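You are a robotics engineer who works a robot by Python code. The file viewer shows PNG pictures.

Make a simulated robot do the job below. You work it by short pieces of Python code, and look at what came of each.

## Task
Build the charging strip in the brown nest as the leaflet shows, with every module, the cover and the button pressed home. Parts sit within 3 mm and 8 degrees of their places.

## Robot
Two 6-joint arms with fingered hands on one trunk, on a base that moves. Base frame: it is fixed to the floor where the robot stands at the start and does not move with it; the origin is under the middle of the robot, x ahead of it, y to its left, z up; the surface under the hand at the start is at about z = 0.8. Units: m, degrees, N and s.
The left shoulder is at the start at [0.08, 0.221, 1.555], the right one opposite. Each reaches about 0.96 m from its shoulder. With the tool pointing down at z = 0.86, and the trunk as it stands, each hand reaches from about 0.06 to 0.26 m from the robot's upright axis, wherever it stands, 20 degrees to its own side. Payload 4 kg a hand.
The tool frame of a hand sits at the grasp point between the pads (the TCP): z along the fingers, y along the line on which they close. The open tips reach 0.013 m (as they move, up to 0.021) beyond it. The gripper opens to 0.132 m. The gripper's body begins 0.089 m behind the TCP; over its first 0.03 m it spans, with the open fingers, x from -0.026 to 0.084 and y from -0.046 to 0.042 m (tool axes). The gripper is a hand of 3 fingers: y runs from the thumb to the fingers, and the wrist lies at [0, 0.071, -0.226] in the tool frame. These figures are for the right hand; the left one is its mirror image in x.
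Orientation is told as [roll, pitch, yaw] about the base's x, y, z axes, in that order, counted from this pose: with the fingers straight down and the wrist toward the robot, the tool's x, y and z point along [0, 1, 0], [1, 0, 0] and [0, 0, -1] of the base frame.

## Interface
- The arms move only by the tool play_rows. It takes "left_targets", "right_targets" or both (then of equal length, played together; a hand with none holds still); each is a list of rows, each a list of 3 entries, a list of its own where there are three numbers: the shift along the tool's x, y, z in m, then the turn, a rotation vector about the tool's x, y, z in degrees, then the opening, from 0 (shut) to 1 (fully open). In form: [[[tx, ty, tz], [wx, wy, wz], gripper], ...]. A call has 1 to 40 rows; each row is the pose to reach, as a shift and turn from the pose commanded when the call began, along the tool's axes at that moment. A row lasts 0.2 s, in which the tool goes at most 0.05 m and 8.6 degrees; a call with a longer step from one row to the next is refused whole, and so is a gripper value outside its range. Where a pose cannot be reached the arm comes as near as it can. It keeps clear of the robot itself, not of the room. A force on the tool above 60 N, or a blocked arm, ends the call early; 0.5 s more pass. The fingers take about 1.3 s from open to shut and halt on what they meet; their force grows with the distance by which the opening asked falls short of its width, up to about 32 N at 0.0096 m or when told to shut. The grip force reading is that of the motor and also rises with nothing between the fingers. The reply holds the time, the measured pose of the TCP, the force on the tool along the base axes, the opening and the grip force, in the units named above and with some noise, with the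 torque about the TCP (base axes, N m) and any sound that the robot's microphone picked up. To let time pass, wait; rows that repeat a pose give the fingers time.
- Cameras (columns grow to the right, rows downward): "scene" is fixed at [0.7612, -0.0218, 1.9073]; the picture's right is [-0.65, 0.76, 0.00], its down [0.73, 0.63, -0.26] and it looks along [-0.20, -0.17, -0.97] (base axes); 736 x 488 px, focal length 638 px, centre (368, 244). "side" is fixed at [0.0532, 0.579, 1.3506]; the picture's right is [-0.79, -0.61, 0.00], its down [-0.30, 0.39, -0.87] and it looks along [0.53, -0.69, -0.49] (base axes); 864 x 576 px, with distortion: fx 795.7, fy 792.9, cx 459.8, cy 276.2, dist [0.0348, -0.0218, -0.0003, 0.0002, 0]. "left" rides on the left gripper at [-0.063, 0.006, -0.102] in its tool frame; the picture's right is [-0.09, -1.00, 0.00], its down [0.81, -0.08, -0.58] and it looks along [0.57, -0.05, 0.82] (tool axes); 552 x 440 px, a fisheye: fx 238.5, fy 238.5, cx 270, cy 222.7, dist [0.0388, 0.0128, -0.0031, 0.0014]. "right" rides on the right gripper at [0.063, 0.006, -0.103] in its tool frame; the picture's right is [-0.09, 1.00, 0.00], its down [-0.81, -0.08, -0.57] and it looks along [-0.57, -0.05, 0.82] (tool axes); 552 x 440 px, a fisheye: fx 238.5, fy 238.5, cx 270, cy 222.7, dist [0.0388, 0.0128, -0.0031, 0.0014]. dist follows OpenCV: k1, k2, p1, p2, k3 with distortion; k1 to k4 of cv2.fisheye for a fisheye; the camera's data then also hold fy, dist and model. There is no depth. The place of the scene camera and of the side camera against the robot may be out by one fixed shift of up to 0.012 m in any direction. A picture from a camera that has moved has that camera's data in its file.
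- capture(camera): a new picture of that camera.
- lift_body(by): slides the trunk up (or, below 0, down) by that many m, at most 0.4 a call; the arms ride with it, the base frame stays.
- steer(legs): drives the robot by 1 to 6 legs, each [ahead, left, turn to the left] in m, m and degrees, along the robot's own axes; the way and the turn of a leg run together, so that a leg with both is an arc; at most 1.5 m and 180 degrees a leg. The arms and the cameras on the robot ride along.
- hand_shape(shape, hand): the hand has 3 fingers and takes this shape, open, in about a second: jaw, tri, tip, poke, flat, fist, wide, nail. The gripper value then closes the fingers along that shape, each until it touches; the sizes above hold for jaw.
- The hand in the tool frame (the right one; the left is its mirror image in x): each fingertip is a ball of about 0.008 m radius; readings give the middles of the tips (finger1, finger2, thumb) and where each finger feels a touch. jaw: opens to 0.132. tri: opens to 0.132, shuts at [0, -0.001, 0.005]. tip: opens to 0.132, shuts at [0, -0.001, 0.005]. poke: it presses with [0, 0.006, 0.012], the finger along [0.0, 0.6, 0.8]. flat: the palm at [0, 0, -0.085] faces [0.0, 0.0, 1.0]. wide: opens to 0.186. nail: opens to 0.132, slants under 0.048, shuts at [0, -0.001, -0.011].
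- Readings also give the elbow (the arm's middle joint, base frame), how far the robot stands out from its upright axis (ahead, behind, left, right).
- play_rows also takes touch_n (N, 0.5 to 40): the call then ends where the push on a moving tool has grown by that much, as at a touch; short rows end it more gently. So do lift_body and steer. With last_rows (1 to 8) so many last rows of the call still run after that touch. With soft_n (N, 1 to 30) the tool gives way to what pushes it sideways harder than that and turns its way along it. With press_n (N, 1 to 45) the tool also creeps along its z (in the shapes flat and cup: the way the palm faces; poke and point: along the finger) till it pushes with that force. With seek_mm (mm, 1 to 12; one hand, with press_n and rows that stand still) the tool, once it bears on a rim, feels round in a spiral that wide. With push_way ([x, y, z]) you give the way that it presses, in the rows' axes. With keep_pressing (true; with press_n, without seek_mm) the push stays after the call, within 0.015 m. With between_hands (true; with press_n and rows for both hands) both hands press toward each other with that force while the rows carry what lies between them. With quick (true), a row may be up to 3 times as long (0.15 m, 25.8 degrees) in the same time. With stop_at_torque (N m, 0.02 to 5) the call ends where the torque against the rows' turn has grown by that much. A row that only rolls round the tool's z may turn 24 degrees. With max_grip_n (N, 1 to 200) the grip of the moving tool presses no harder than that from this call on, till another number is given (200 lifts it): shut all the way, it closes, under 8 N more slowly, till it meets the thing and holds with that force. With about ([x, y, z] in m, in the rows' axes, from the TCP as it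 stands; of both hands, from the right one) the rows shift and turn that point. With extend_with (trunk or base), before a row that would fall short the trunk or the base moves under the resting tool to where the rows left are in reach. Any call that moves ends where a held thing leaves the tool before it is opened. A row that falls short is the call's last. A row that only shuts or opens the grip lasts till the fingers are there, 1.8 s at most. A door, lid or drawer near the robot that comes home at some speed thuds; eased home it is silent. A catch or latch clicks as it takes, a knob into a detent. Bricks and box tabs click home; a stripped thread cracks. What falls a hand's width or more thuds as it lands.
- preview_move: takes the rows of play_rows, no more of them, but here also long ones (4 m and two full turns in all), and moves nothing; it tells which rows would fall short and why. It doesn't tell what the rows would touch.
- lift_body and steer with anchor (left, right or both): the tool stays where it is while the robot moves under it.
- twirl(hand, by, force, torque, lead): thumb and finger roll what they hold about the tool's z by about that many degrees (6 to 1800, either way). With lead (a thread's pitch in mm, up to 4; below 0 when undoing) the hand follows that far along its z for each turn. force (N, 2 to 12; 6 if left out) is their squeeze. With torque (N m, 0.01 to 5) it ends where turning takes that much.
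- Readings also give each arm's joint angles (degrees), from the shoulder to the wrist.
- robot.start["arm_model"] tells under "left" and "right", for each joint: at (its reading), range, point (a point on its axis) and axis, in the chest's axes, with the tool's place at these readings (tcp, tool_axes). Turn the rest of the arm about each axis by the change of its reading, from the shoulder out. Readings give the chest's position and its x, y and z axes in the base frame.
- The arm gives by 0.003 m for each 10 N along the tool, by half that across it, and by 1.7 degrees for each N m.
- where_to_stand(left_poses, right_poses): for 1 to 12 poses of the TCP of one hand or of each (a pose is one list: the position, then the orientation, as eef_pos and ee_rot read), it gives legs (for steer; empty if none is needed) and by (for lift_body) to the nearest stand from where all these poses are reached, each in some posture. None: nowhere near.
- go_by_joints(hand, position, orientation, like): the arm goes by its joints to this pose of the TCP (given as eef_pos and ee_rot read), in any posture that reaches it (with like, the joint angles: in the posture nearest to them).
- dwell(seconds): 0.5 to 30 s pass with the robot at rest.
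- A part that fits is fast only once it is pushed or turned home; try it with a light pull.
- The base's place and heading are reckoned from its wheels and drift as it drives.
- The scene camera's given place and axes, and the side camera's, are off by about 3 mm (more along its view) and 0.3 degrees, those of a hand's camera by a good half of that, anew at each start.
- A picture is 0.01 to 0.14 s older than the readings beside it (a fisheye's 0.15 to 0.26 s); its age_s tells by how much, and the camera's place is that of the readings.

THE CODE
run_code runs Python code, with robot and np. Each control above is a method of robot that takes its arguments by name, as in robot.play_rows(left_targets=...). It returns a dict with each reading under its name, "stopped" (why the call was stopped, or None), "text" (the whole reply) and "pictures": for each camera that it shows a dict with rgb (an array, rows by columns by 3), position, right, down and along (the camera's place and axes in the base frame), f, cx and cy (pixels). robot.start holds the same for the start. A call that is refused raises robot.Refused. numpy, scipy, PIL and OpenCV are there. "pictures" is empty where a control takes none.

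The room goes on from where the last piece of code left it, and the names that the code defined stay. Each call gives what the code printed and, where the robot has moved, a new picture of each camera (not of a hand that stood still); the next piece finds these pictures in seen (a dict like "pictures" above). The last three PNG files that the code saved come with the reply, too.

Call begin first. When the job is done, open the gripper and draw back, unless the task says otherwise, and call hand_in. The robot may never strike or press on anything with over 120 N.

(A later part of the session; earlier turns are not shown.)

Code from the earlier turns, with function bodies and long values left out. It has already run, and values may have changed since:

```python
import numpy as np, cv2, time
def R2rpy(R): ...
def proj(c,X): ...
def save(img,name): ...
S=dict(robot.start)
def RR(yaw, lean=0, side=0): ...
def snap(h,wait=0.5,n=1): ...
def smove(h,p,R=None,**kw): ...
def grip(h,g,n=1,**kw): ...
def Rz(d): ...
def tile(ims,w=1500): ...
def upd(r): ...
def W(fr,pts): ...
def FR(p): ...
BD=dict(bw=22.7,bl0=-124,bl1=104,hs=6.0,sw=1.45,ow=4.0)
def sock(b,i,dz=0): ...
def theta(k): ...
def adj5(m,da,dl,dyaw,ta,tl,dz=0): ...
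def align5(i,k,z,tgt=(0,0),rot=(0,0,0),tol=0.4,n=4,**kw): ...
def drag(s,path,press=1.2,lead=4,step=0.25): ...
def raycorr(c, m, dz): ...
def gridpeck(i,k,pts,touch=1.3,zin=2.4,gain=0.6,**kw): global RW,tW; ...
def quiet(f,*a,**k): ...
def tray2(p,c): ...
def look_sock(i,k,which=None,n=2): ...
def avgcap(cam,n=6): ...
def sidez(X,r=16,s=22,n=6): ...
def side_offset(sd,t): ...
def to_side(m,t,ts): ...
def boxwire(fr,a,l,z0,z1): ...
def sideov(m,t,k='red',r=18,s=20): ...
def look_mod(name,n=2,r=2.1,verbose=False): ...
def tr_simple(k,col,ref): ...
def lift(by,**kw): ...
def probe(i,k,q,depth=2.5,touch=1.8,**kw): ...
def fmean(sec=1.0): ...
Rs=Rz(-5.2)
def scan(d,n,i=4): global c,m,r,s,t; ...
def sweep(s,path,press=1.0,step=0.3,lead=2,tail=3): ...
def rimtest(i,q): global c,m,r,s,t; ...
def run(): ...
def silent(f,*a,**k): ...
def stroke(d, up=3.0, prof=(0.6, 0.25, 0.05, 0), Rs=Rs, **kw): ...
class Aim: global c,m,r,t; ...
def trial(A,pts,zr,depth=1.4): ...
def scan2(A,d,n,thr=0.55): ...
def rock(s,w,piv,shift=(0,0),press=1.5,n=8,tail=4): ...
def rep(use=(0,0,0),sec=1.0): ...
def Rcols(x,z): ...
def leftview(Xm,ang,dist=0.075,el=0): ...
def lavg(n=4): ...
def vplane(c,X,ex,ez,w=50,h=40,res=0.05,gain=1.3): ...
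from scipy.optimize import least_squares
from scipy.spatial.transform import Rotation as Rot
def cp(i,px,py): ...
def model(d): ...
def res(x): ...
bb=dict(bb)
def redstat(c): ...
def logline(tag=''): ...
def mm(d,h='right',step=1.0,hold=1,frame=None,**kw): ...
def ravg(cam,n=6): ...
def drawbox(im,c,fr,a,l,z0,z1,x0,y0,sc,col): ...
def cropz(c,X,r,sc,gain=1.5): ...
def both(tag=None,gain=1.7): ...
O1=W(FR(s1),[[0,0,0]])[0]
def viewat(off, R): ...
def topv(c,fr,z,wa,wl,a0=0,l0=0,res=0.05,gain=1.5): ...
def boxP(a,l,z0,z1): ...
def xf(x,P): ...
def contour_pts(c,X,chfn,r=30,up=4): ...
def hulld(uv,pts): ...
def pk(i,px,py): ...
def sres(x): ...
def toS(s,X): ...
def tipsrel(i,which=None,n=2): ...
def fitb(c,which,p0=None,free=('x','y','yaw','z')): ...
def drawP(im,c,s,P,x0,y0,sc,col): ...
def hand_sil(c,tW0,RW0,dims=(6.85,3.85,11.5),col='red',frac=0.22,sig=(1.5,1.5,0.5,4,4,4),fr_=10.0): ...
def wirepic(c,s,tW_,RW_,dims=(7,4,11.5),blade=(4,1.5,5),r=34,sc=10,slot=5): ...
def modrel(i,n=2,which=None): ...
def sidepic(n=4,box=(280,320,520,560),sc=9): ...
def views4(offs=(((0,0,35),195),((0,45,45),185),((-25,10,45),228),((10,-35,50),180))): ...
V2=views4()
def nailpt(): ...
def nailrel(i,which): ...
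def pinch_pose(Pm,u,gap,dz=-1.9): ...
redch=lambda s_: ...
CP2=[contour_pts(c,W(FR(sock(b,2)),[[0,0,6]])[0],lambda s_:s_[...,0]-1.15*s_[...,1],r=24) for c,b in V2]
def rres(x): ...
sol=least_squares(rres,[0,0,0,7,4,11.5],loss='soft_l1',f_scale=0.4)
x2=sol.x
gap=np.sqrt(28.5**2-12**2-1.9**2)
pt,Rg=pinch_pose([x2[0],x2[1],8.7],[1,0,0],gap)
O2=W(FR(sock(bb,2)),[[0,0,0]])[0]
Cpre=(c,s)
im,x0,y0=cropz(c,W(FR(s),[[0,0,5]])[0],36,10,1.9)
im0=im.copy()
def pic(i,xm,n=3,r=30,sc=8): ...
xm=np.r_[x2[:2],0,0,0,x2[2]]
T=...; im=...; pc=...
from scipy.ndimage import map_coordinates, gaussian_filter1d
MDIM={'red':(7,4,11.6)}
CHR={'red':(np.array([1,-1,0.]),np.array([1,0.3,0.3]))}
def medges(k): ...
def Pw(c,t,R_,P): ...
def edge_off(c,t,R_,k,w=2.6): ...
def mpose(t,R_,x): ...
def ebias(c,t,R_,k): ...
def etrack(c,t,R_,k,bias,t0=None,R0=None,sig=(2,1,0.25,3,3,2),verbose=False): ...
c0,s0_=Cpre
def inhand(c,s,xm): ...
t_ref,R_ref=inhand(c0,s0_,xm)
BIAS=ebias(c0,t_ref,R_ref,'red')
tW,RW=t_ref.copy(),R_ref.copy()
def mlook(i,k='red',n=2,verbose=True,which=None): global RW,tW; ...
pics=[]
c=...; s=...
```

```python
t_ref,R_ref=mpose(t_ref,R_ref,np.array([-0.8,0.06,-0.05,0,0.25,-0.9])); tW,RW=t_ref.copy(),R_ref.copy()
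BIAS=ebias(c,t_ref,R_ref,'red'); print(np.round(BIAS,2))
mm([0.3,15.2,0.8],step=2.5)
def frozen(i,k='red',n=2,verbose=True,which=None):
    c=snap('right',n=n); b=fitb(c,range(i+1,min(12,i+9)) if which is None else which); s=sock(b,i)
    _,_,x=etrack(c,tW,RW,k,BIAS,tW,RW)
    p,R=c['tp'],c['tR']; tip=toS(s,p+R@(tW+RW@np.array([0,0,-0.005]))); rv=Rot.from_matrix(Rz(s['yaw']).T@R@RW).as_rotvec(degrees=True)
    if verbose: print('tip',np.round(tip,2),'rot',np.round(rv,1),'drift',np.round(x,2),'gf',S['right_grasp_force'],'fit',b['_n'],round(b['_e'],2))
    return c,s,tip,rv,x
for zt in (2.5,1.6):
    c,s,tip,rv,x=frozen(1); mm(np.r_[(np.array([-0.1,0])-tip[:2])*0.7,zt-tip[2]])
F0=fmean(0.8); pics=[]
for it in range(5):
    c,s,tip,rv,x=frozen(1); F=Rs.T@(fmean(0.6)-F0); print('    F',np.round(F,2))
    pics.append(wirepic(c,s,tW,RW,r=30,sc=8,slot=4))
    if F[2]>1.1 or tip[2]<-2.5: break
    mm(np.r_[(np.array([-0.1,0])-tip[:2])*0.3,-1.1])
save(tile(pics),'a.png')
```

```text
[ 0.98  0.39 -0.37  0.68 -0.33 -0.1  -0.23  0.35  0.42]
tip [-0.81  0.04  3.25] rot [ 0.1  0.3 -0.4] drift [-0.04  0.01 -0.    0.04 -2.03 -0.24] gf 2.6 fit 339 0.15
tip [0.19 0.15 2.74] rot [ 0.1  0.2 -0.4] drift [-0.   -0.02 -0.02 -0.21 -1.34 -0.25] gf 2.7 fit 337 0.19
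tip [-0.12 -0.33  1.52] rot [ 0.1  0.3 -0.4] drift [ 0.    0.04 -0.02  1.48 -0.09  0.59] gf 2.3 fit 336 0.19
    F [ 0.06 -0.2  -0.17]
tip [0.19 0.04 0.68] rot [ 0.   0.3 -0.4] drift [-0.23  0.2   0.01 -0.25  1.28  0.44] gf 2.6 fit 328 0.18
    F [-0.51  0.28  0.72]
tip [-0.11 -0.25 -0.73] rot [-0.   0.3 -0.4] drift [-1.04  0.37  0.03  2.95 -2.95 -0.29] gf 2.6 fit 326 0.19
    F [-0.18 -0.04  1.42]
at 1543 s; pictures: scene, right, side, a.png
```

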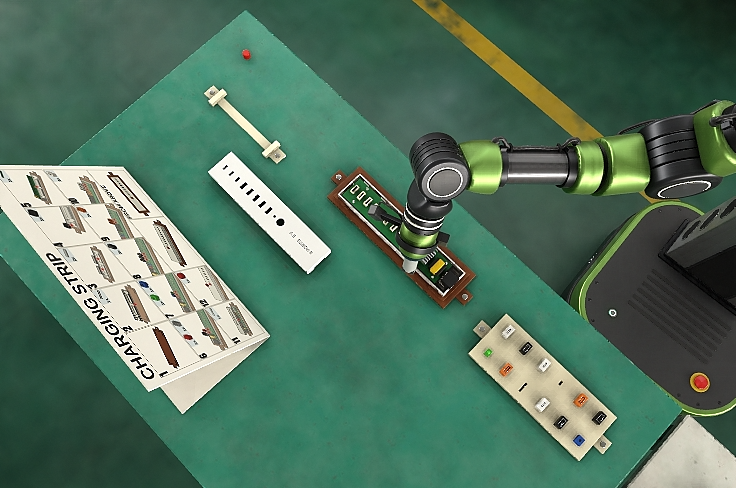

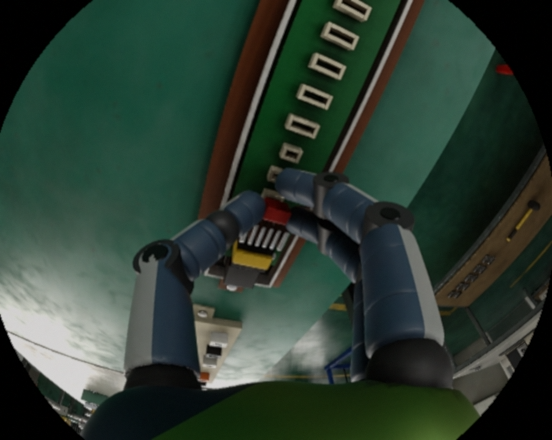

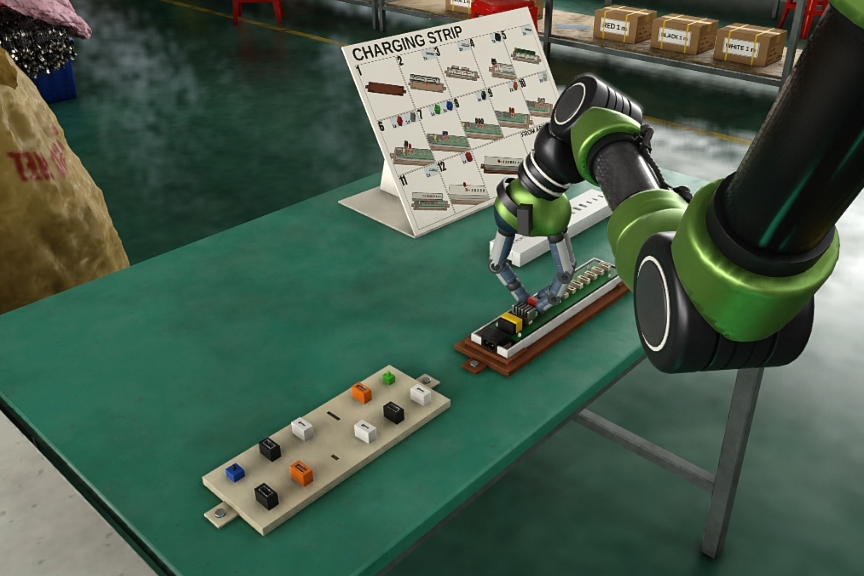

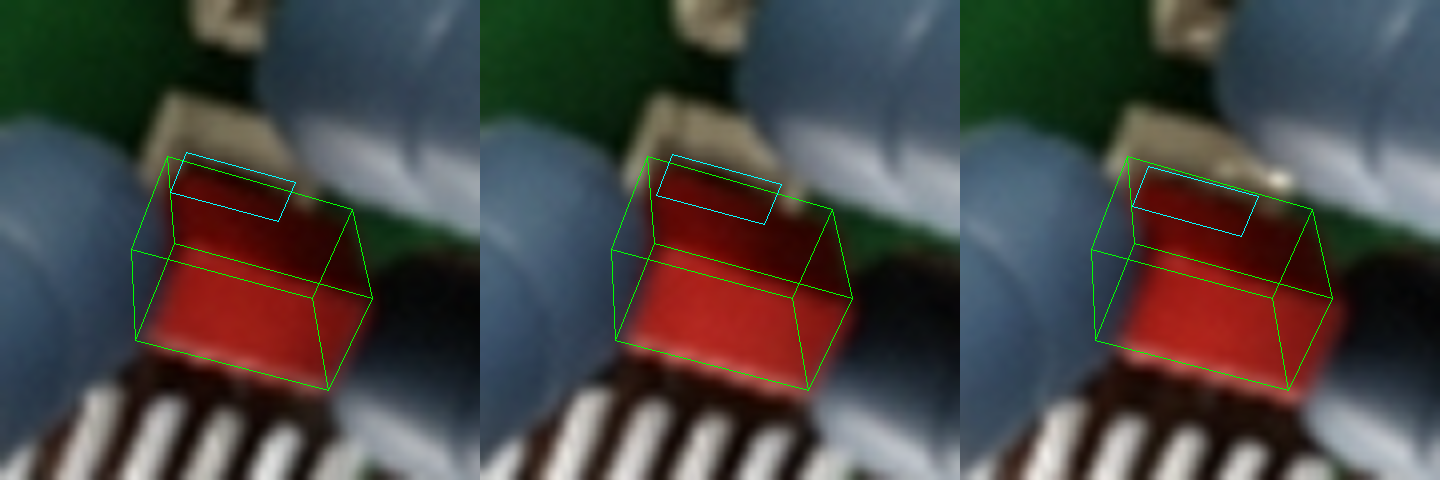

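```python
mm([0,0,3.5]); c,s,tip,rv,x=frozen(1)
mm([0,-15,0],step=2.5); c,s,tip,rv,x=frozen(2)
LOG=[]
def peck1(i,tgt,k='red',zlo=-0.9,zhi=2.3,stay=False):
    c,s,tip,rv,x=frozen(i,k,verbose=False,n=1)
    mm(np.r_[(np.array(tgt)-tip[:2])*0.9,zhi-tip[2]],step=2)
    c,s,tip0,rv,x0=frozen(i,k,verbose=False,n=1)
    mm(np.r_[(np.array(tgt)-tip0[:2])*0.4,zlo-tip0[2]],step=1.1)
    F=Rs.T@(fmean(0.6)-F0)
    c,s,tip,rv,x=frozen(i,k,verbose=False,n=1)
    ok=F[2]<0.6
    print(i,'aim',tgt,'from',np.round(tip0[:2],2),'to',np.round(tip,2),'F',np.round(F,2),'drift0',np.round(x0[:2],2),'drift',np.round(x,1),'FREE' if ok else 'blocked')
    LOG.append((i,tgt,tip0,tip,F,x))
    if not(stay and ok): mm([0,0,zhi-zlo],step=1.6)
    return ok
F0=fmean(1.5)
for a_ in (0,0.5,1.0,1.5,2.0,-0.5,-1.0,-1.5,-2.0): peck1(2,(a_,0))
c,s,tip,rv,x=frozen(2); save(wirepic(c,s,tW,RW,r=30,sc=8),'a.png')
```

```text
tip [-0.22 -0.61  2.62] rot [-0.   0.2 -0.5] drift [-0.72  0.17  0.02  1.21 -2.22 -0.4 ] gf 2.2 fit 338 0.19
tip [-0.23 -0.55  2.86] rot [ 0.   0.3 -0.6] drift [-0.27  0.18 -0.01  1.33  0.61 -0.46] gf 1.6 fit 354 0.2
2 aim (0, 0) from [0.08 0.43] to [ 0.25  0.56 -1.3 ] F [0.53 0.12 0.14] drift0 [-0.29  0.17] drift [-0.3  0.2  0.   0.2  0.6  0.8] FREE
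2 aim (0.5, 0) from [ 0.19 -0.31] to [ 0.22  0.   -0.92] F [-0.16 -0.11  0.38] drift0 [-0.23  0.19] drift [-0.3  0.2 -0.   1.8  1.3  0.8] FREE
2 aim (1.0, 0) from [1.41 0.38] to [ 1.25 -0.78 -1.29] F [0.21 0.13 0.33] drift0 [-0.31  0.17] drift [-0.3  0.3 -0.   3.   2.1  1.1] FREE
2 aim (1.5, 0) from [ 1.41 -0.46] to [ 0.66 -0.21 -0.41] F [-0.    0.01  0.02] drift0 [-0.25  0.13] drift [-0.3  0.2 -0.   1.8  0.6  1. ] FREE
2 aim (2.0, 0) from [2.34 0.14] to [ 2.13 -0.32 -0.88] F [ 0.14  0.27 -0.16] drift0 [-0.28  0.15] drift [-0.4  0.3 -0.   2.2  2.4  1.3] FREE
2 aim (-0.5, 0) from [-1.16  0.04] to [-0.68  0.2  -0.43] F [-0.2   0.1   0.46] drift0 [-0.28  0.19] drift [-0.3  0.2  0.   1.6  1.   0.7] FREE
2 aim (-1.0, 0) from [-0.69  0.66] to [-1.01  0.2  -0.86] F [ 0.13 -0.05  0.24] drift0 [-0.31  0.24] drift [-0.3  0.2 -0.   1.8  0.4  0.5] FREE
2 aim (-1.5, 0) from [-1.17 -0.07] to [-1.61  0.29 -0.86] F [ 0.09 -0.27  0.63] drift0 [-0.25  0.2 ] drift [-0.3  0.3  0.   1.3  0.4  0.7] blocked
2 aim (-2.0, 0) from [-1.88  0.07] to [-1.77 -0.05 -0.59] F [0.17 0.02 0.55] drift0 [-0.27  0.23] drift [-0.3  0.2 -0.   1.9  0.9  0.7] FREE
tip [-2.32  0.07  1.79] rot [ 0.1  0.3 -0.6] drift [-0.27  0.2  -0.    1.84  0.59 -0.14] gf 2.1 fit 341 0.19
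at 1589 s; pictures: scene, right, side, a.png
```

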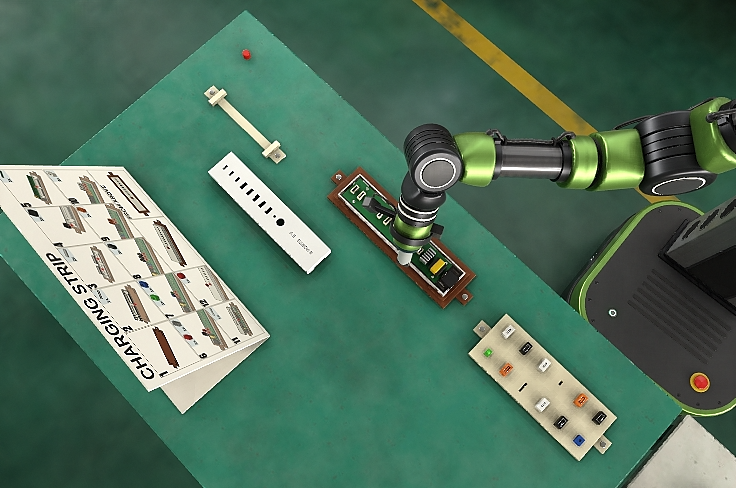

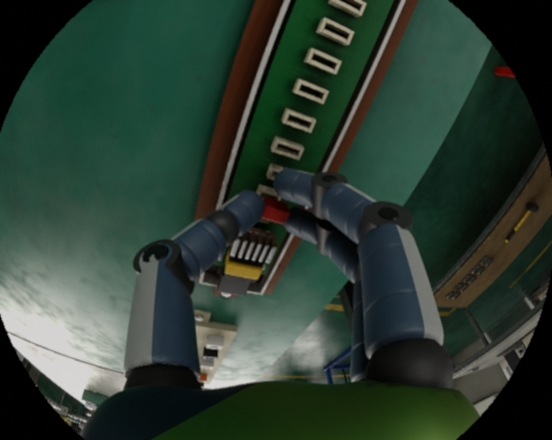

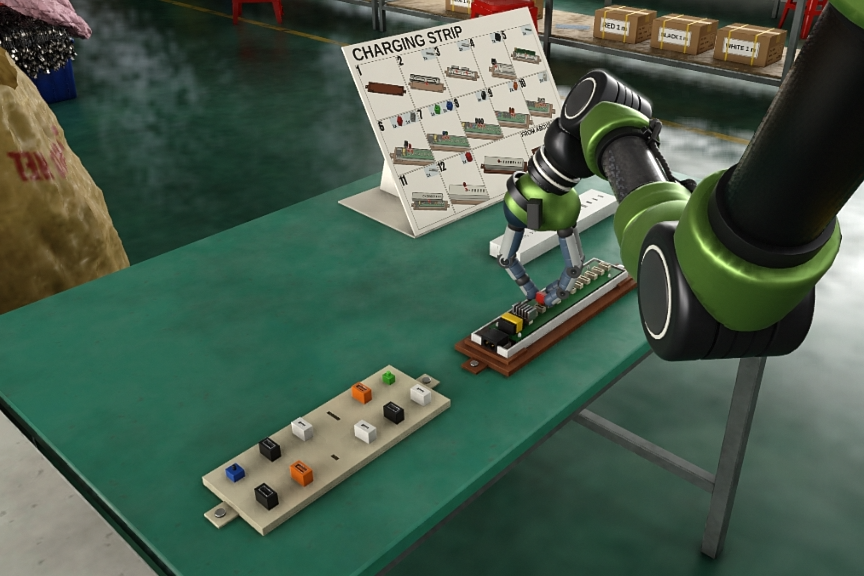

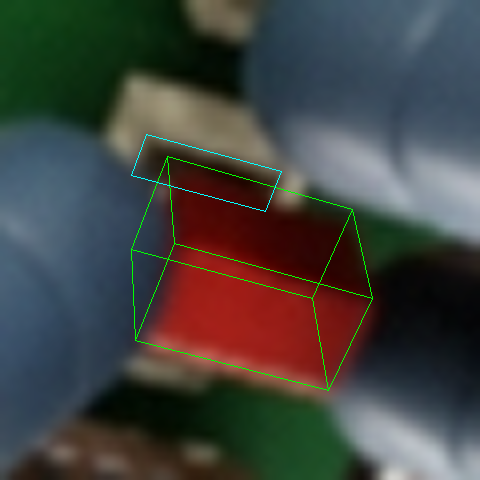

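```python
ok=peck1(2,(0.3,0),stay=True,zlo=-1.5)
mm([0,0,-2.8],touch_n=1.5); c,s,tip,rv,x=frozen(2)
grip('right',0.15,n=3)
u=Rz(-4)@np.array([1,0,0.])
pt,Rg=pinch_pose([0.5,-1.6,9.2],u,gap); print(pt,R2rpy(Rg))
smove('right',O2+Rs@pt/1000,Rg,step=0.002,hold=1)
for it in range(3):
    c,s,T,pc,b=tipsrel(2); e=pt-pc; print(np.round(e,2),b['_n'],round(b['_e'],2))
    if np.abs(e).max()<0.35: break
    mm(e*0.7)
c,s,T,pc,b=tipsrel(2,n=4); print(np.round(T,1))
# module's place in socket 2 from this picture, with the first biases
t0_,R0_=inhand(c,s,np.array([0,0,0,0,0,0.])); B0=ebias(Cpre[0],*inhand(Cpre[0],Cpre[1],xm),'red')
t1,R1,x=etrack(c,t0_,R0_,'red',B0,sig=(2,0.3,0.1,1,0.3,1.5),verbose=True); print(np.round(x,2))
Cpre2=(c,s,t1,R1)
save(wirepic(c,s,t1,R1,r=30,sc=10),'a.png')
```

```text
2 aim (0.3, 0) from [0.23 0.23] to [ 0.83 -0.34 -1.65] F [0.21 0.19 0.12] drift0 [-0.31  0.22] drift [-0.3  0.2 -0.   2.   0.9  1. ] FREE
tip [ 1.31 -0.1  -4.5 ] rot [ 0.   0.3 -0.5] drift [-0.35  0.23 -0.05  1.8   2.65  1.35] gf 2.1 fit 314 0.22
[ 2.9333 -7.223  13.4214] [  -1.6151   -3.4651 -164.1908]
[ 1.79 -0.48 -0.52] 318 0.22
[ 0.28 -0.88 -0.33] 309 0.2
[ 0.1  -0.22  0.29] 310 0.19
[[ -9.1 -25.    8.7]
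 [-18.4  -1.8   9.5]
 [ 20.3  -0.5   8.3]]
    res [ 0.01 -0.03  0.11  0.18  0.02 -0.03  0.06 -0.03 -0.02] g [14, 10, 19, 16, 10, 17, 24, 15, 19]
[ 1.02  0.12  0.    0.79 -0.01  1.78]
at 1601 s; pictures: scene, right, side, a.png
```

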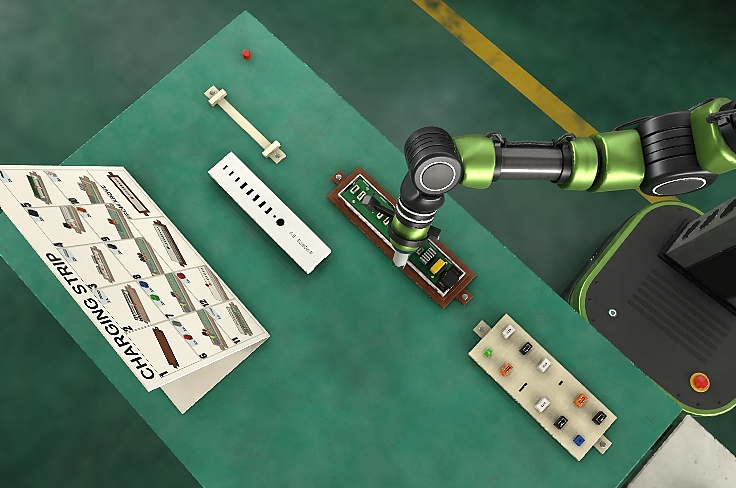

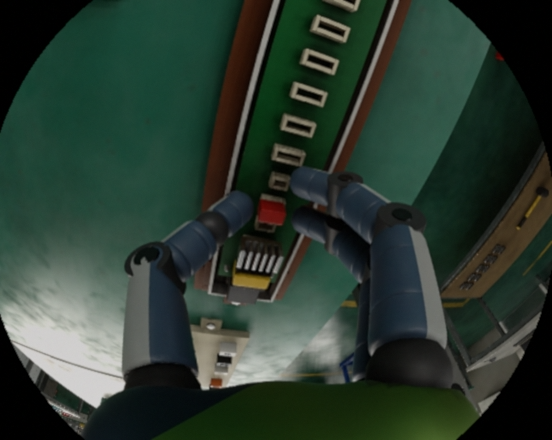

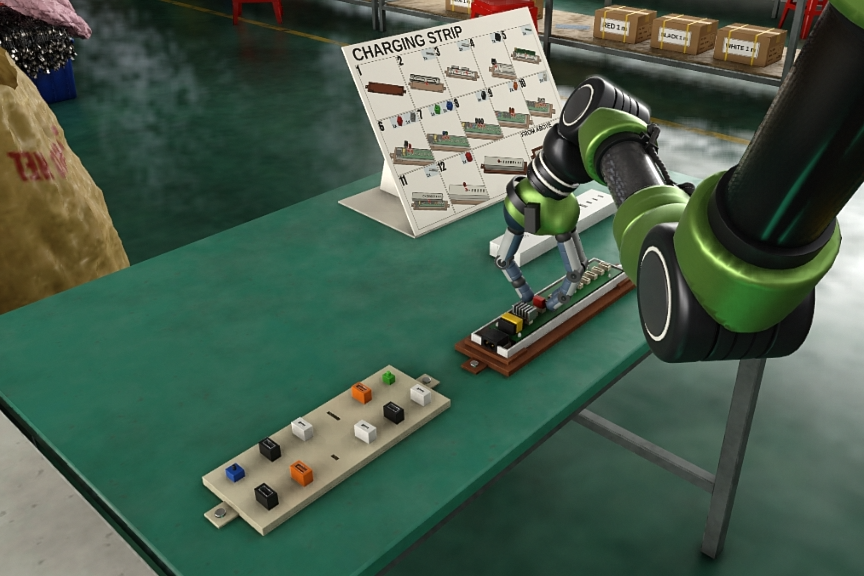

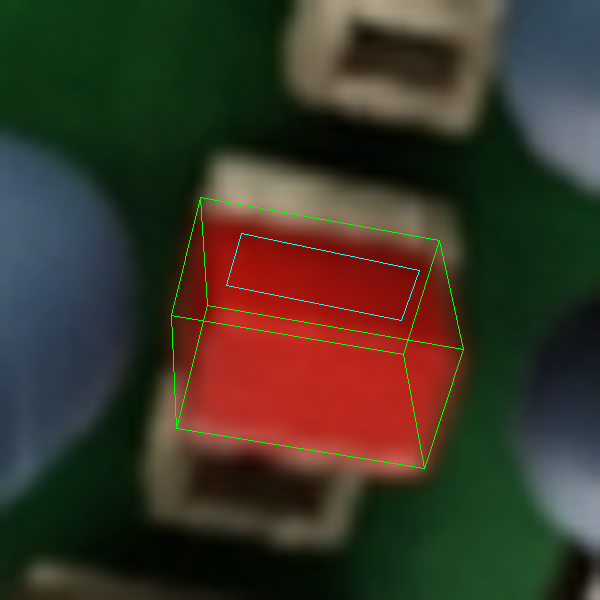

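```python
t_ref,R_ref=t1.copy(),R1.copy(); BIAS=B0.copy(); tW,RW=t1.copy(),R1.copy()
grip('right',0.11,n=2); grip('right',0.06,n=6,max_grip_n=2.5)
pics=[]
for d in (0,2,2.5,3):
    if d: mm([0,0,d])
    c,s,tip,rv=mlook(2); pics.append(wirepic(c,s,tW,RW,r=30,sc=6))
    print(np.round(toS(s,c['tp']+np.array(S['right_fingertips'])@c['tR'].T)[1:],1).tolist())
save(np.hstack(pics),'a.png')
```

```text
tip [-0.18  0.53 -4.95] rot [-0.1  1.1 -0.3] inhand [-0.81  0.43 -0.05 -0.91  1.15 -2.13] gf 2.3 fit 290 0.19
[[-13.5, -0.8, 9.5], [15.5, -2.0, 7.4]]
tip [-0.87  0.33 -2.85] rot [-0.3  1.2 -1.1] inhand [-0.75  0.41 -0.02 -1.14  1.09 -2.88] gf 2.9 fit 299 0.18
[[-14.2, -0.9, 11.6], [14.7, -2.1, 9.4]]
tip [ 0.04 -0.27 -0.68] rot [-2.6 -1.5 -1.6] inhand [-0.5   0.11  0.01 -3.42 -1.51 -3.38] gf 2.7 fit 309 0.2
[[-14.2, -0.7, 13.7], [14.8, -1.9, 11.5]]
tip [ 0.76 -0.75  2.33] rot [-3.3 -1.  -2.3] inhand [-0.51  0.07  0.01 -4.18 -1.09 -4.1 ] gf 2.7 fit 316 0.19
[[-13.3, -1.0, 16.7], [15.6, -2.2, 14.5]]
at 1609 s; pictures: scene, right, side, a.png
```

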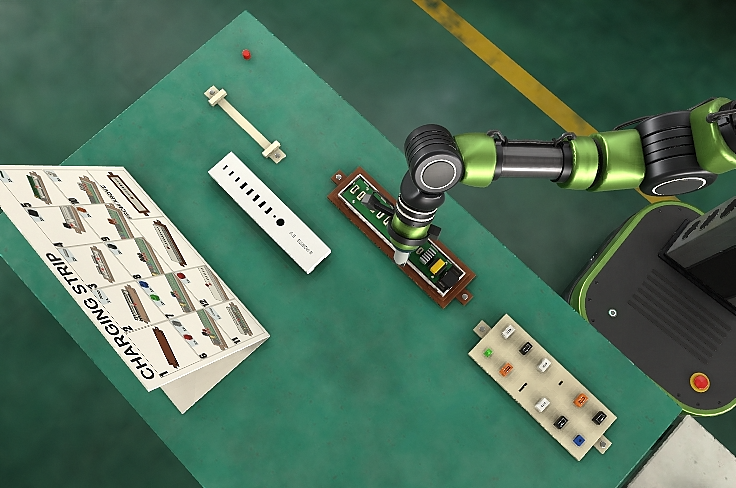

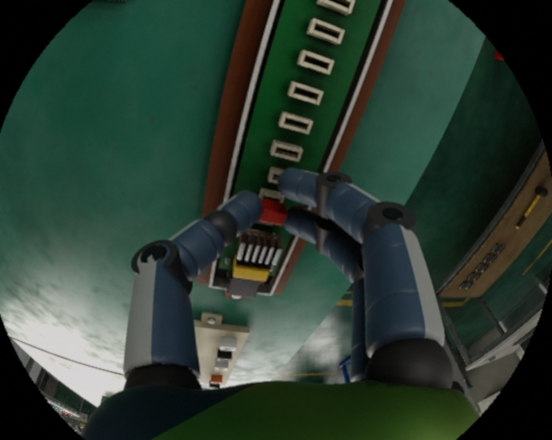

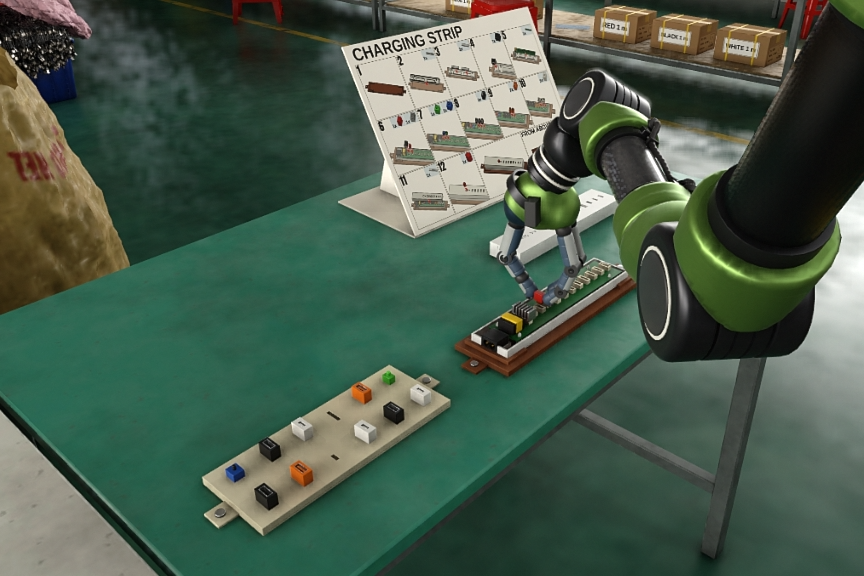

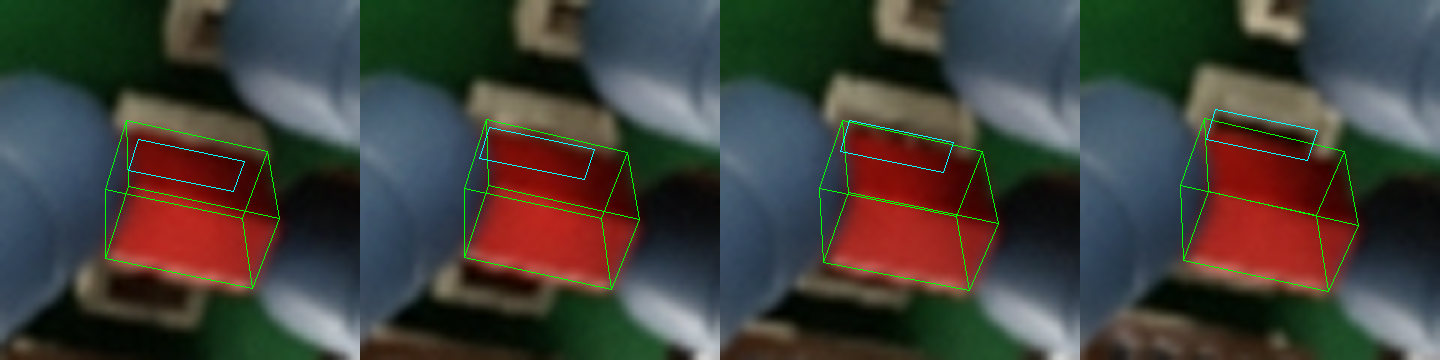

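```python
tW,RW=mpose(t_ref,R_ref,np.array([-0.68,0.3,0,-1.5,0.3,-2.9])); BIAS=ebias(c,tW,RW,'red')
mm([-0.3,15.3,0.8],step=2.5)
F0=fmean(1.2)
def peck1(i,tgt,k='red',zlo=-2.2,zhi=1.8,stay=False,thr=0.75,which=None):
    c,s,tip,rv,x=frozen(i,k,verbose=False,n=1,which=which)
    mm(np.r_[(np.array(tgt)-tip[:2])*0.8,zhi-tip[2]],step=2)
    c,s,tip0,rv,x0=frozen(i,k,verbose=False,n=1,which=which)
    mm(np.r_[(np.array(tgt)-tip0[:2])*0.4,zlo-tip0[2]],step=1.1)
    F=Rs.T@(fmean(0.8)-F0)
    c,s,tip,rv,x=frozen(i,k,verbose=False,n=1,which=which)
    ok=F[2]<thr and abs(x[1])<0.55
    print(i,'aim',tgt,'from',np.round(tip0[:2],2),'to',np.round(tip,2),'F',np.round(F,2),'drift0',np.round(x0[:2],2),'drift',np.round(x,1),'FREE' if ok else 'blocked')
    PICS.append(wirepic(c,s,tW,RW,dims=MDIM[k],r=30,sc=6,slot=BD['a%d'%min(i,4)]))
    if not(stay and ok): mm([0,0,zhi-zlo],step=1.6)
    return ok
PICS=[]
for tg in ((0,0),(0.3,0),(-0.3,0)):
    if peck1(1,tg,stay=True): break
save(np.hstack(PICS),'a.png')
```

```text
1 aim (0, 0) from [-0.19 -0.26] to [-0.61  0.79 -1.26] F [0.04 0.08 1.64] drift0 [0.17 0.11] drift [-0.2  0.9  0.1 -1.6 -1.  -0.4] blocked
1 aim (0.3, 0) from [0.37 0.06] to [ 1.05  0.26 -0.58] F [-0.3  -0.07  0.95] drift0 [-0.03  0.58] drift [-0.3  0.8  0.1  0.4  1.4 -0.2] blocked
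1 aim (-0.3, 0) from [ 0.23 -0.17] to [-0.52 -0.18 -1.9 ] F [ 0.58 -0.04  1.48] drift0 [-0.51  0.71] drift [-1.   1.2  0.1  3.3 -0.9 -0.2] blocked
at 1627 s; pictures: scene, right, side, a.png
```

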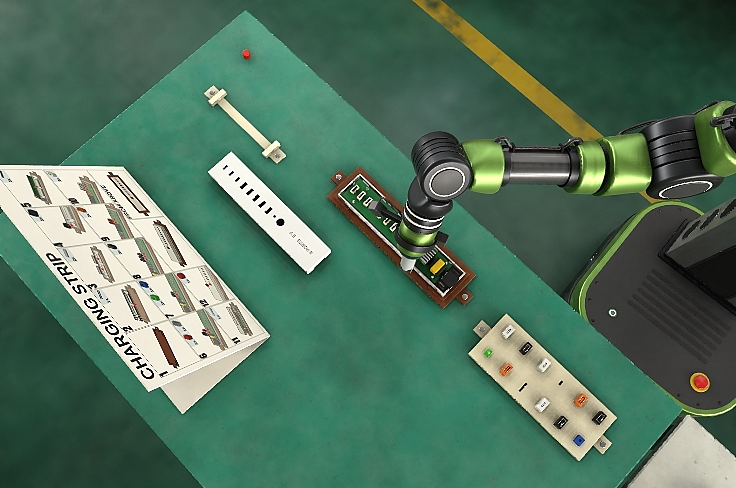

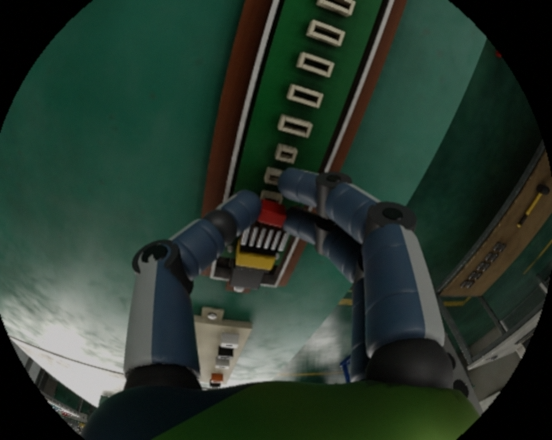

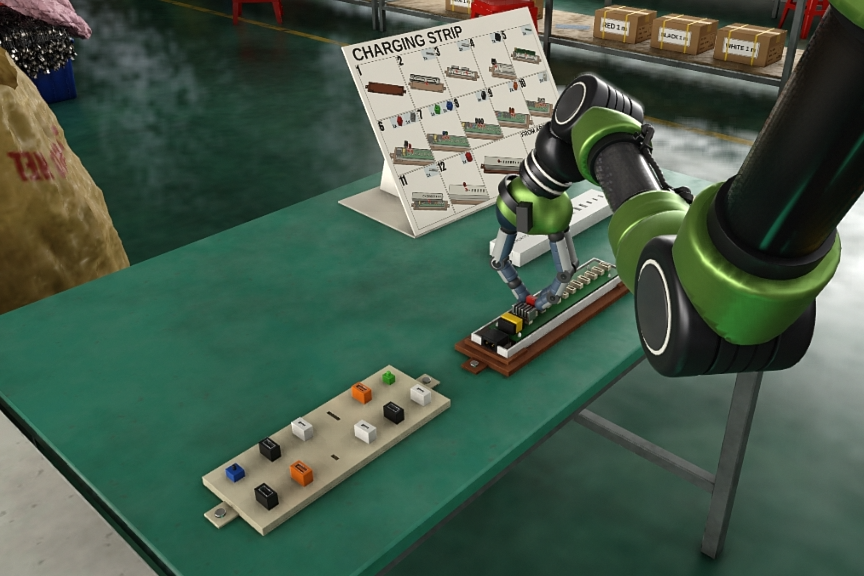

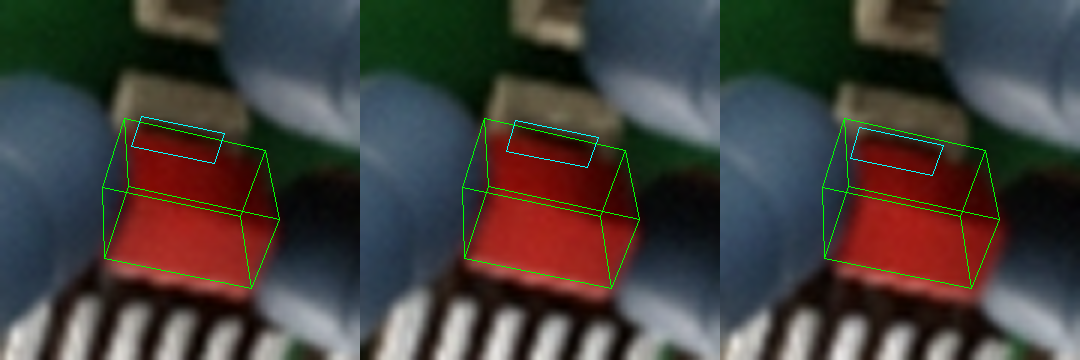

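```python
mm([0,-15,1],step=2.5); c,s,tip,rv,x=frozen(2)
tW,RW=mpose(tW,RW,np.array([x[0],0.1,0.6*x[1]/0.6,0,0,0])); BIAS=ebias(c,tW,RW,'red')
PICS=[]
for tg in ((0,0),(0,-0.4),(0,0.4),(0,0)):
    ok=peck1(2,tg,stay=True)
    if ok: break
if ok:
    mm([0,0,-2.2],touch_n=1.5); c,s,tip,rv,x=frozen(2); print(np.round(toS(s,c['tp']),2))
    grip('right',0.15,n=3); mm([0,0,16],step=3)
save(np.hstack(PICS),'a.png')
```

```text
tip [-0.31  0.3   2.44] rot [-0.8  0.4 -1.1] drift [-0.56  0.97  0.11  1.88  1.5  -0.81] gf 2.4 fit 320 0.15
2 aim (0, 0) from [-0.38 -0.64] to [-0.1  -0.38 -1.99] F [-0.23  0.08 -0.25] drift0 [ 0.03 -0.09] drift [-0.  -0.  -0.1  2.5  0.6  0.7] FREE
tip [-0.33  0.39 -3.94] rot [-0.7  0.4 -1. ] drift [-0.1  -0.03 -0.07  0.03  0.83  0.75] gf 2.8 fit 293 0.18
[ 2.85 -6.96 13.28]
at 1638 s; pictures: scene, right, side, a.png
```

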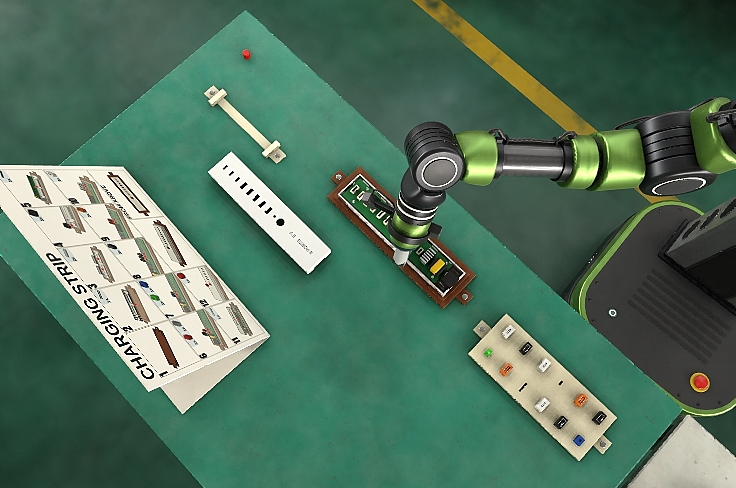

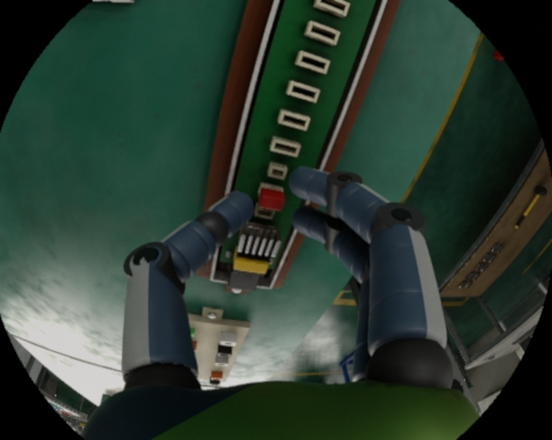

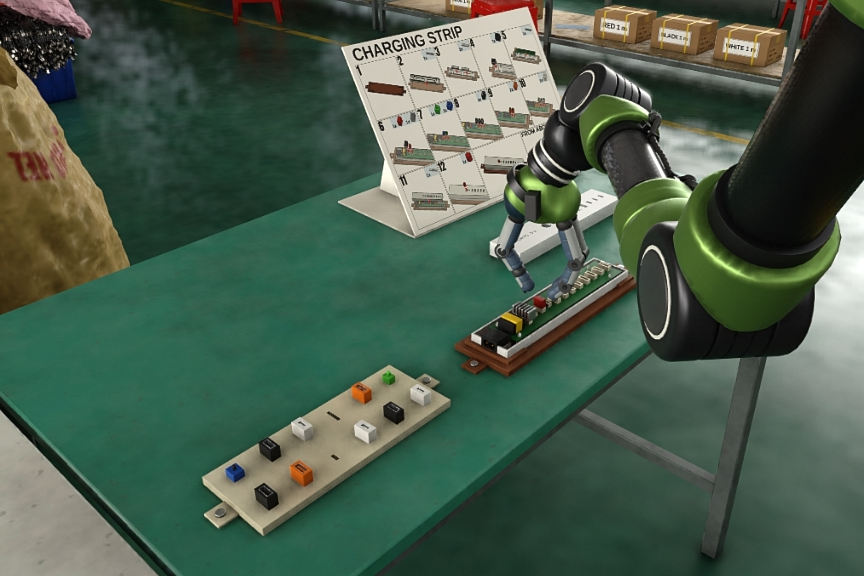

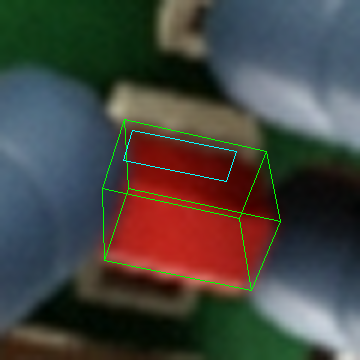

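```python
mm([0,0,6],step=3)
grip('right',0.22,n=2)
def gothumb(tgt,step=2,n=1):
    for _ in range(n):
        c,s,T,pc,b=tipsrel(1,which=range(3,11),n=1); mm(np.array(tgt)-T[2],step=step,touch_n=2.0)
def feel(tag=''):
    r=robot.dwell(seconds=0.8); upd(r); F=Rs.T@(np.array(r['right_mean force'])-F0); tc=r.get('right_touch')
    c,s,T,pc,b=tipsrel(1,which=range(3,11),n=1)
    tt=None if tc is None else [None if q is None else np.round(toS(s,c['tp']+c['tR']@np.array(q)),1).tolist() for q in tc]
    print(tag,'thumb',np.round(T[2],1),'F',np.round(F,2),'touch',tt)
    return T,F,tc
gothumb([14.5,-2.5,30]); F0=fmean(1.0)
c,s,T,pc,b=tipsrel(1,which=range(3,11),n=1); print(np.round(T,1))
for z in (20,15,11.5):
    gothumb([14.5,-2.5,z]); feel()
for j in range(6):
    mm([0,0.9,0]); T,F,tc=feel()
    if tc is not None and any(q is not None for q in tc): break
c=snap('right',n=2); save(np.hstack([cropz(c,O1+np.array([0.005,0,0.01]),40,9,1.8)[0],sidepic(box=(280,340,495,555),sc=12)]),'a.png')
mm([0,-3,0]); mm([0,0,20],step=4)
```

```text
[[-24.6 -31.   32. ]
 [-33.5  -8.4  31.9]
 [ 14.8  -2.8  29.9]]
 thumb [14.8 -2.6 20.8] F [ 0.28  0.46 -0.03] touch None
 thumb [14.3 -2.9 15. ] F [0.44 0.14 0.  ] touch None
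 thumb [14.1 -2.  11.1] F [ 0.09  0.29 -0.14] touch None
 thumb [14.4 -1.1 11.6] F [-0.04  0.31 -0.14] touch None
 thumb [14.6 -0.2 11. ] F [ 0.27  0.35 -0.12] touch None
 thumb [14.6 -0.2 11. ] F [-0.01  0.14  0.02] touch None
 thumb [14.9  0.6 11.6] F [ 0.21  0.16 -0.09] touch None
 thumb [13.4  0.8 10.6] F [ 0.09 -0.69  0.33] touch [None, None, [13.1, 9.3, 12.5]]
at 1665 s; pictures: scene, right, side, a.png
```

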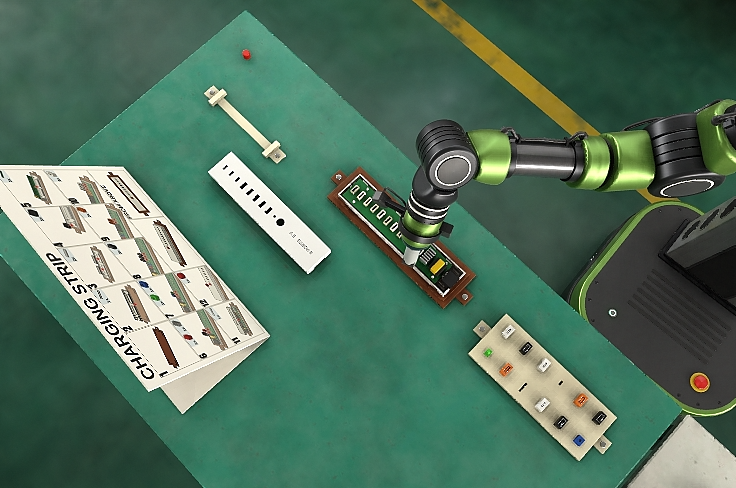

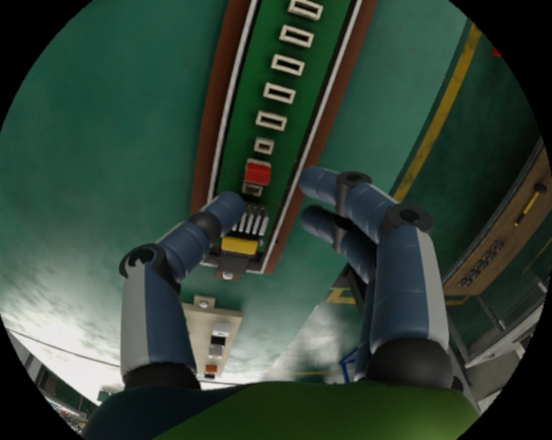

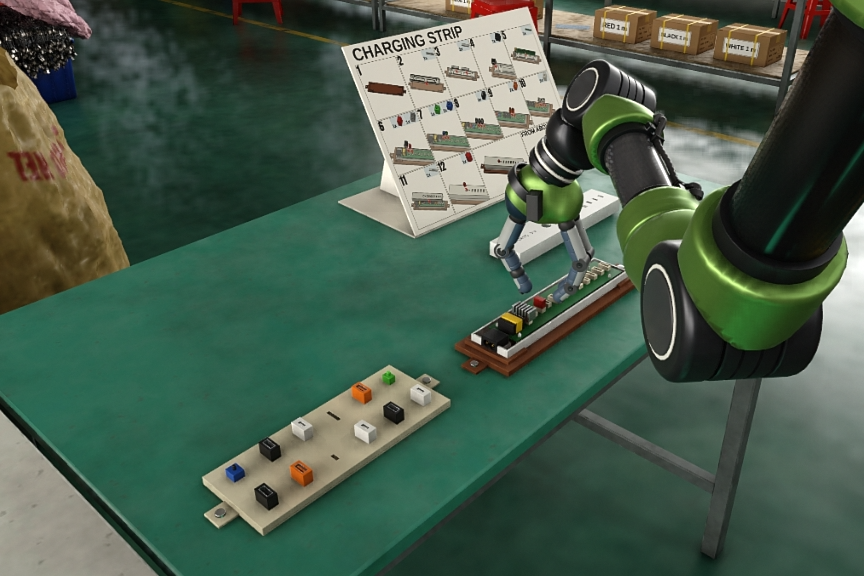

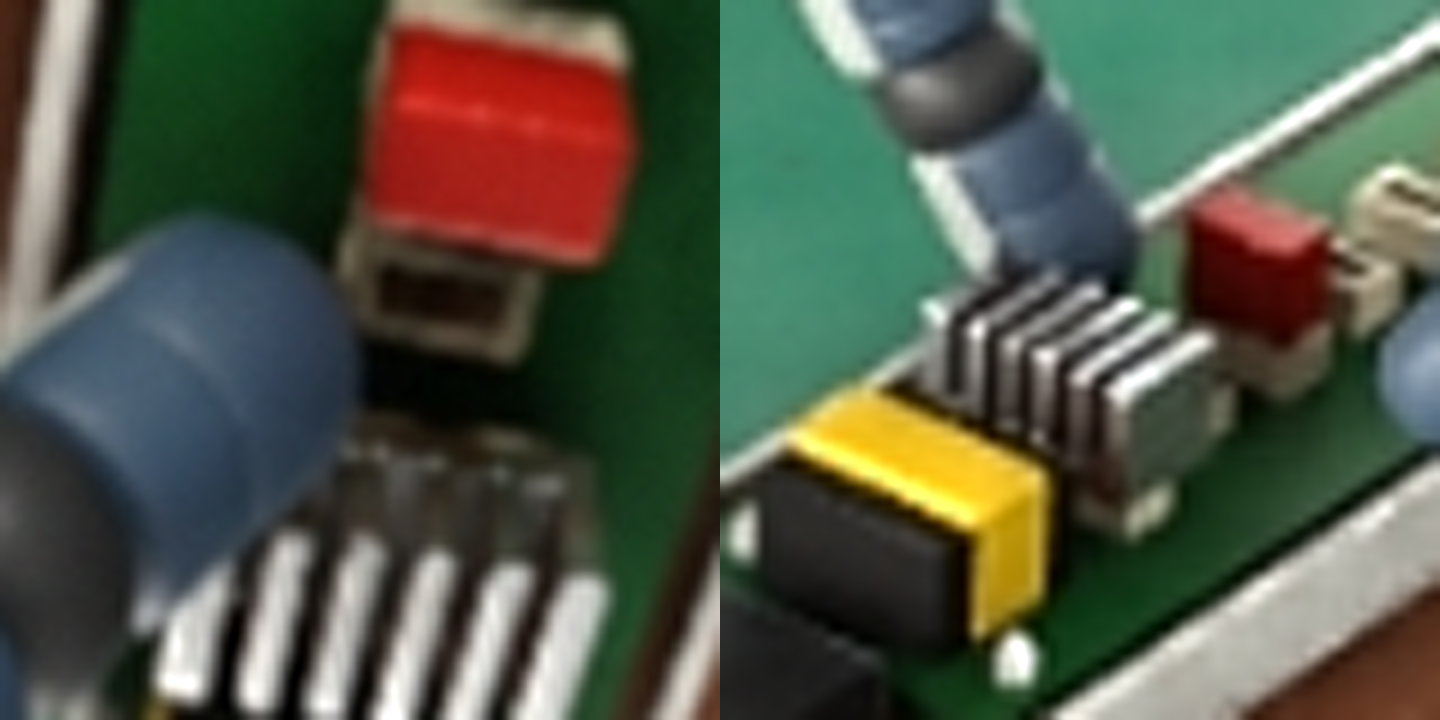

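```python
grip('right',0.15,n=2)
u=Rz(-2.5)@np.array([1,0,0.])
pt,Rg=pinch_pose([0.4,-1.3,9.2],u,gap)
smove('right',O2+Rs@(pt+[0,0,22])/1000,Rg,step=0.008,hold=1)
class KF:
    # running estimate of where the present command lands on average
    def __init__(s): s.m=None; s.v=1.0
    def obs(s,p,r=0.3):
        p=np.array(p,float)
        if s.m is None: s.m=p.copy(); s.v=r*r
        else: K=s.v/(s.v+r*r); s.m=s.m+K*(p-s.m); s.v*=(1-K)
    def go(s,tgt,q=0.08,**kw):
        d=np.array(tgt,float)-s.m; r_=mm(d,**kw); s.m=s.m+d; s.v+=q*q+(0.02*np.linalg.norm(d))**2; return r_
kf=KF()
for dz in (22,8,0,0):
    c,s,T,pc,b=tipsrel(2,n=1); kf.obs(pc); kf.go(pt+[0,0,dz],step=2.5,touch_n=2.5)
c,s,T,pc,b=tipsrel(2,n=4); print(np.round(pt-pc,2))
t0_,R0_=inhand(c,s,np.zeros(6))
t1,R1,x=etrack(c,t0_,R0_,'red',B0,sig=(2,0.3,0.1,1,0.3,1.5),verbose=True); print(np.round(x,2))
t_ref,R_ref=t1.copy(),R1.copy(); BIAS=B0.copy(); tW,RW=t1.copy(),R1.copy()
grip('right',0.11,n=2); grip('right',0.05,n=8,max_grip_n=3)
pics=[]
for d in (0,0,1.5,1.5):
    if d: mm([0,0,d])
    c,s,tip,rv=mlook(2); pics.append(wirepic(c,s,tW,RW,r=30,sc=6))
    print(np.round(toS(s,c['tp']+np.array(S['right_fingertips'])@c['tR'].T)[1:],1).tolist())
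save(np.hstack(pics),'a.png')
```

```text
[-0.88 -0.22 -0.08]
    res [ 0.02  0.07  0.23  0.11  0.05  0.03 -0.01 -0.03  0.04] g [12, 10, 19, 14, 10, 16, 23, 15, 19]
[ 0.06  0.32  0.01  0.05 -0.01  0.8 ]
tip [-0.42 -0.13 -4.52] rot [-2.1  5.5 -0.6] inhand [ 1.23  0.06 -0.09 -2.07  5.52 -1.43] gf 3.1 fit 301 0.16
[[-12.7, 0.1, 9.1], [15.8, -1.9, 9.5]]
tip [-0.39 -0.1  -4.54] rot [-1.8  5.5 -0.5] inhand [ 1.28  0.03 -0.09 -1.82  5.5  -1.28] gf 3.5 fit 303 0.16
[[-12.7, 0.1, 9.1], [15.7, -1.9, 9.5]]
tip [-0.52 -0.21 -3.14] rot [-1.2  5.2 -0.2] inhand [ 1.29  0.03 -0.1  -1.22  5.31 -1.  ] gf 4.0 fit 316 0.18
[[-12.9, -0.2, 10.5], [15.5, -2.1, 10.9]]
tip [ 0.08 -0.37 -1.69] rot [-3.1  3.9 -0.6] inhand [ 1.24 -0.1  -0.05 -3.22  3.97 -1.38] gf 2.9 fit 328 0.22
[[-12.5, 0.2, 11.9], [15.9, -1.7, 12.3]]
at 1682 s; pictures: scene, right, side, a.png
```

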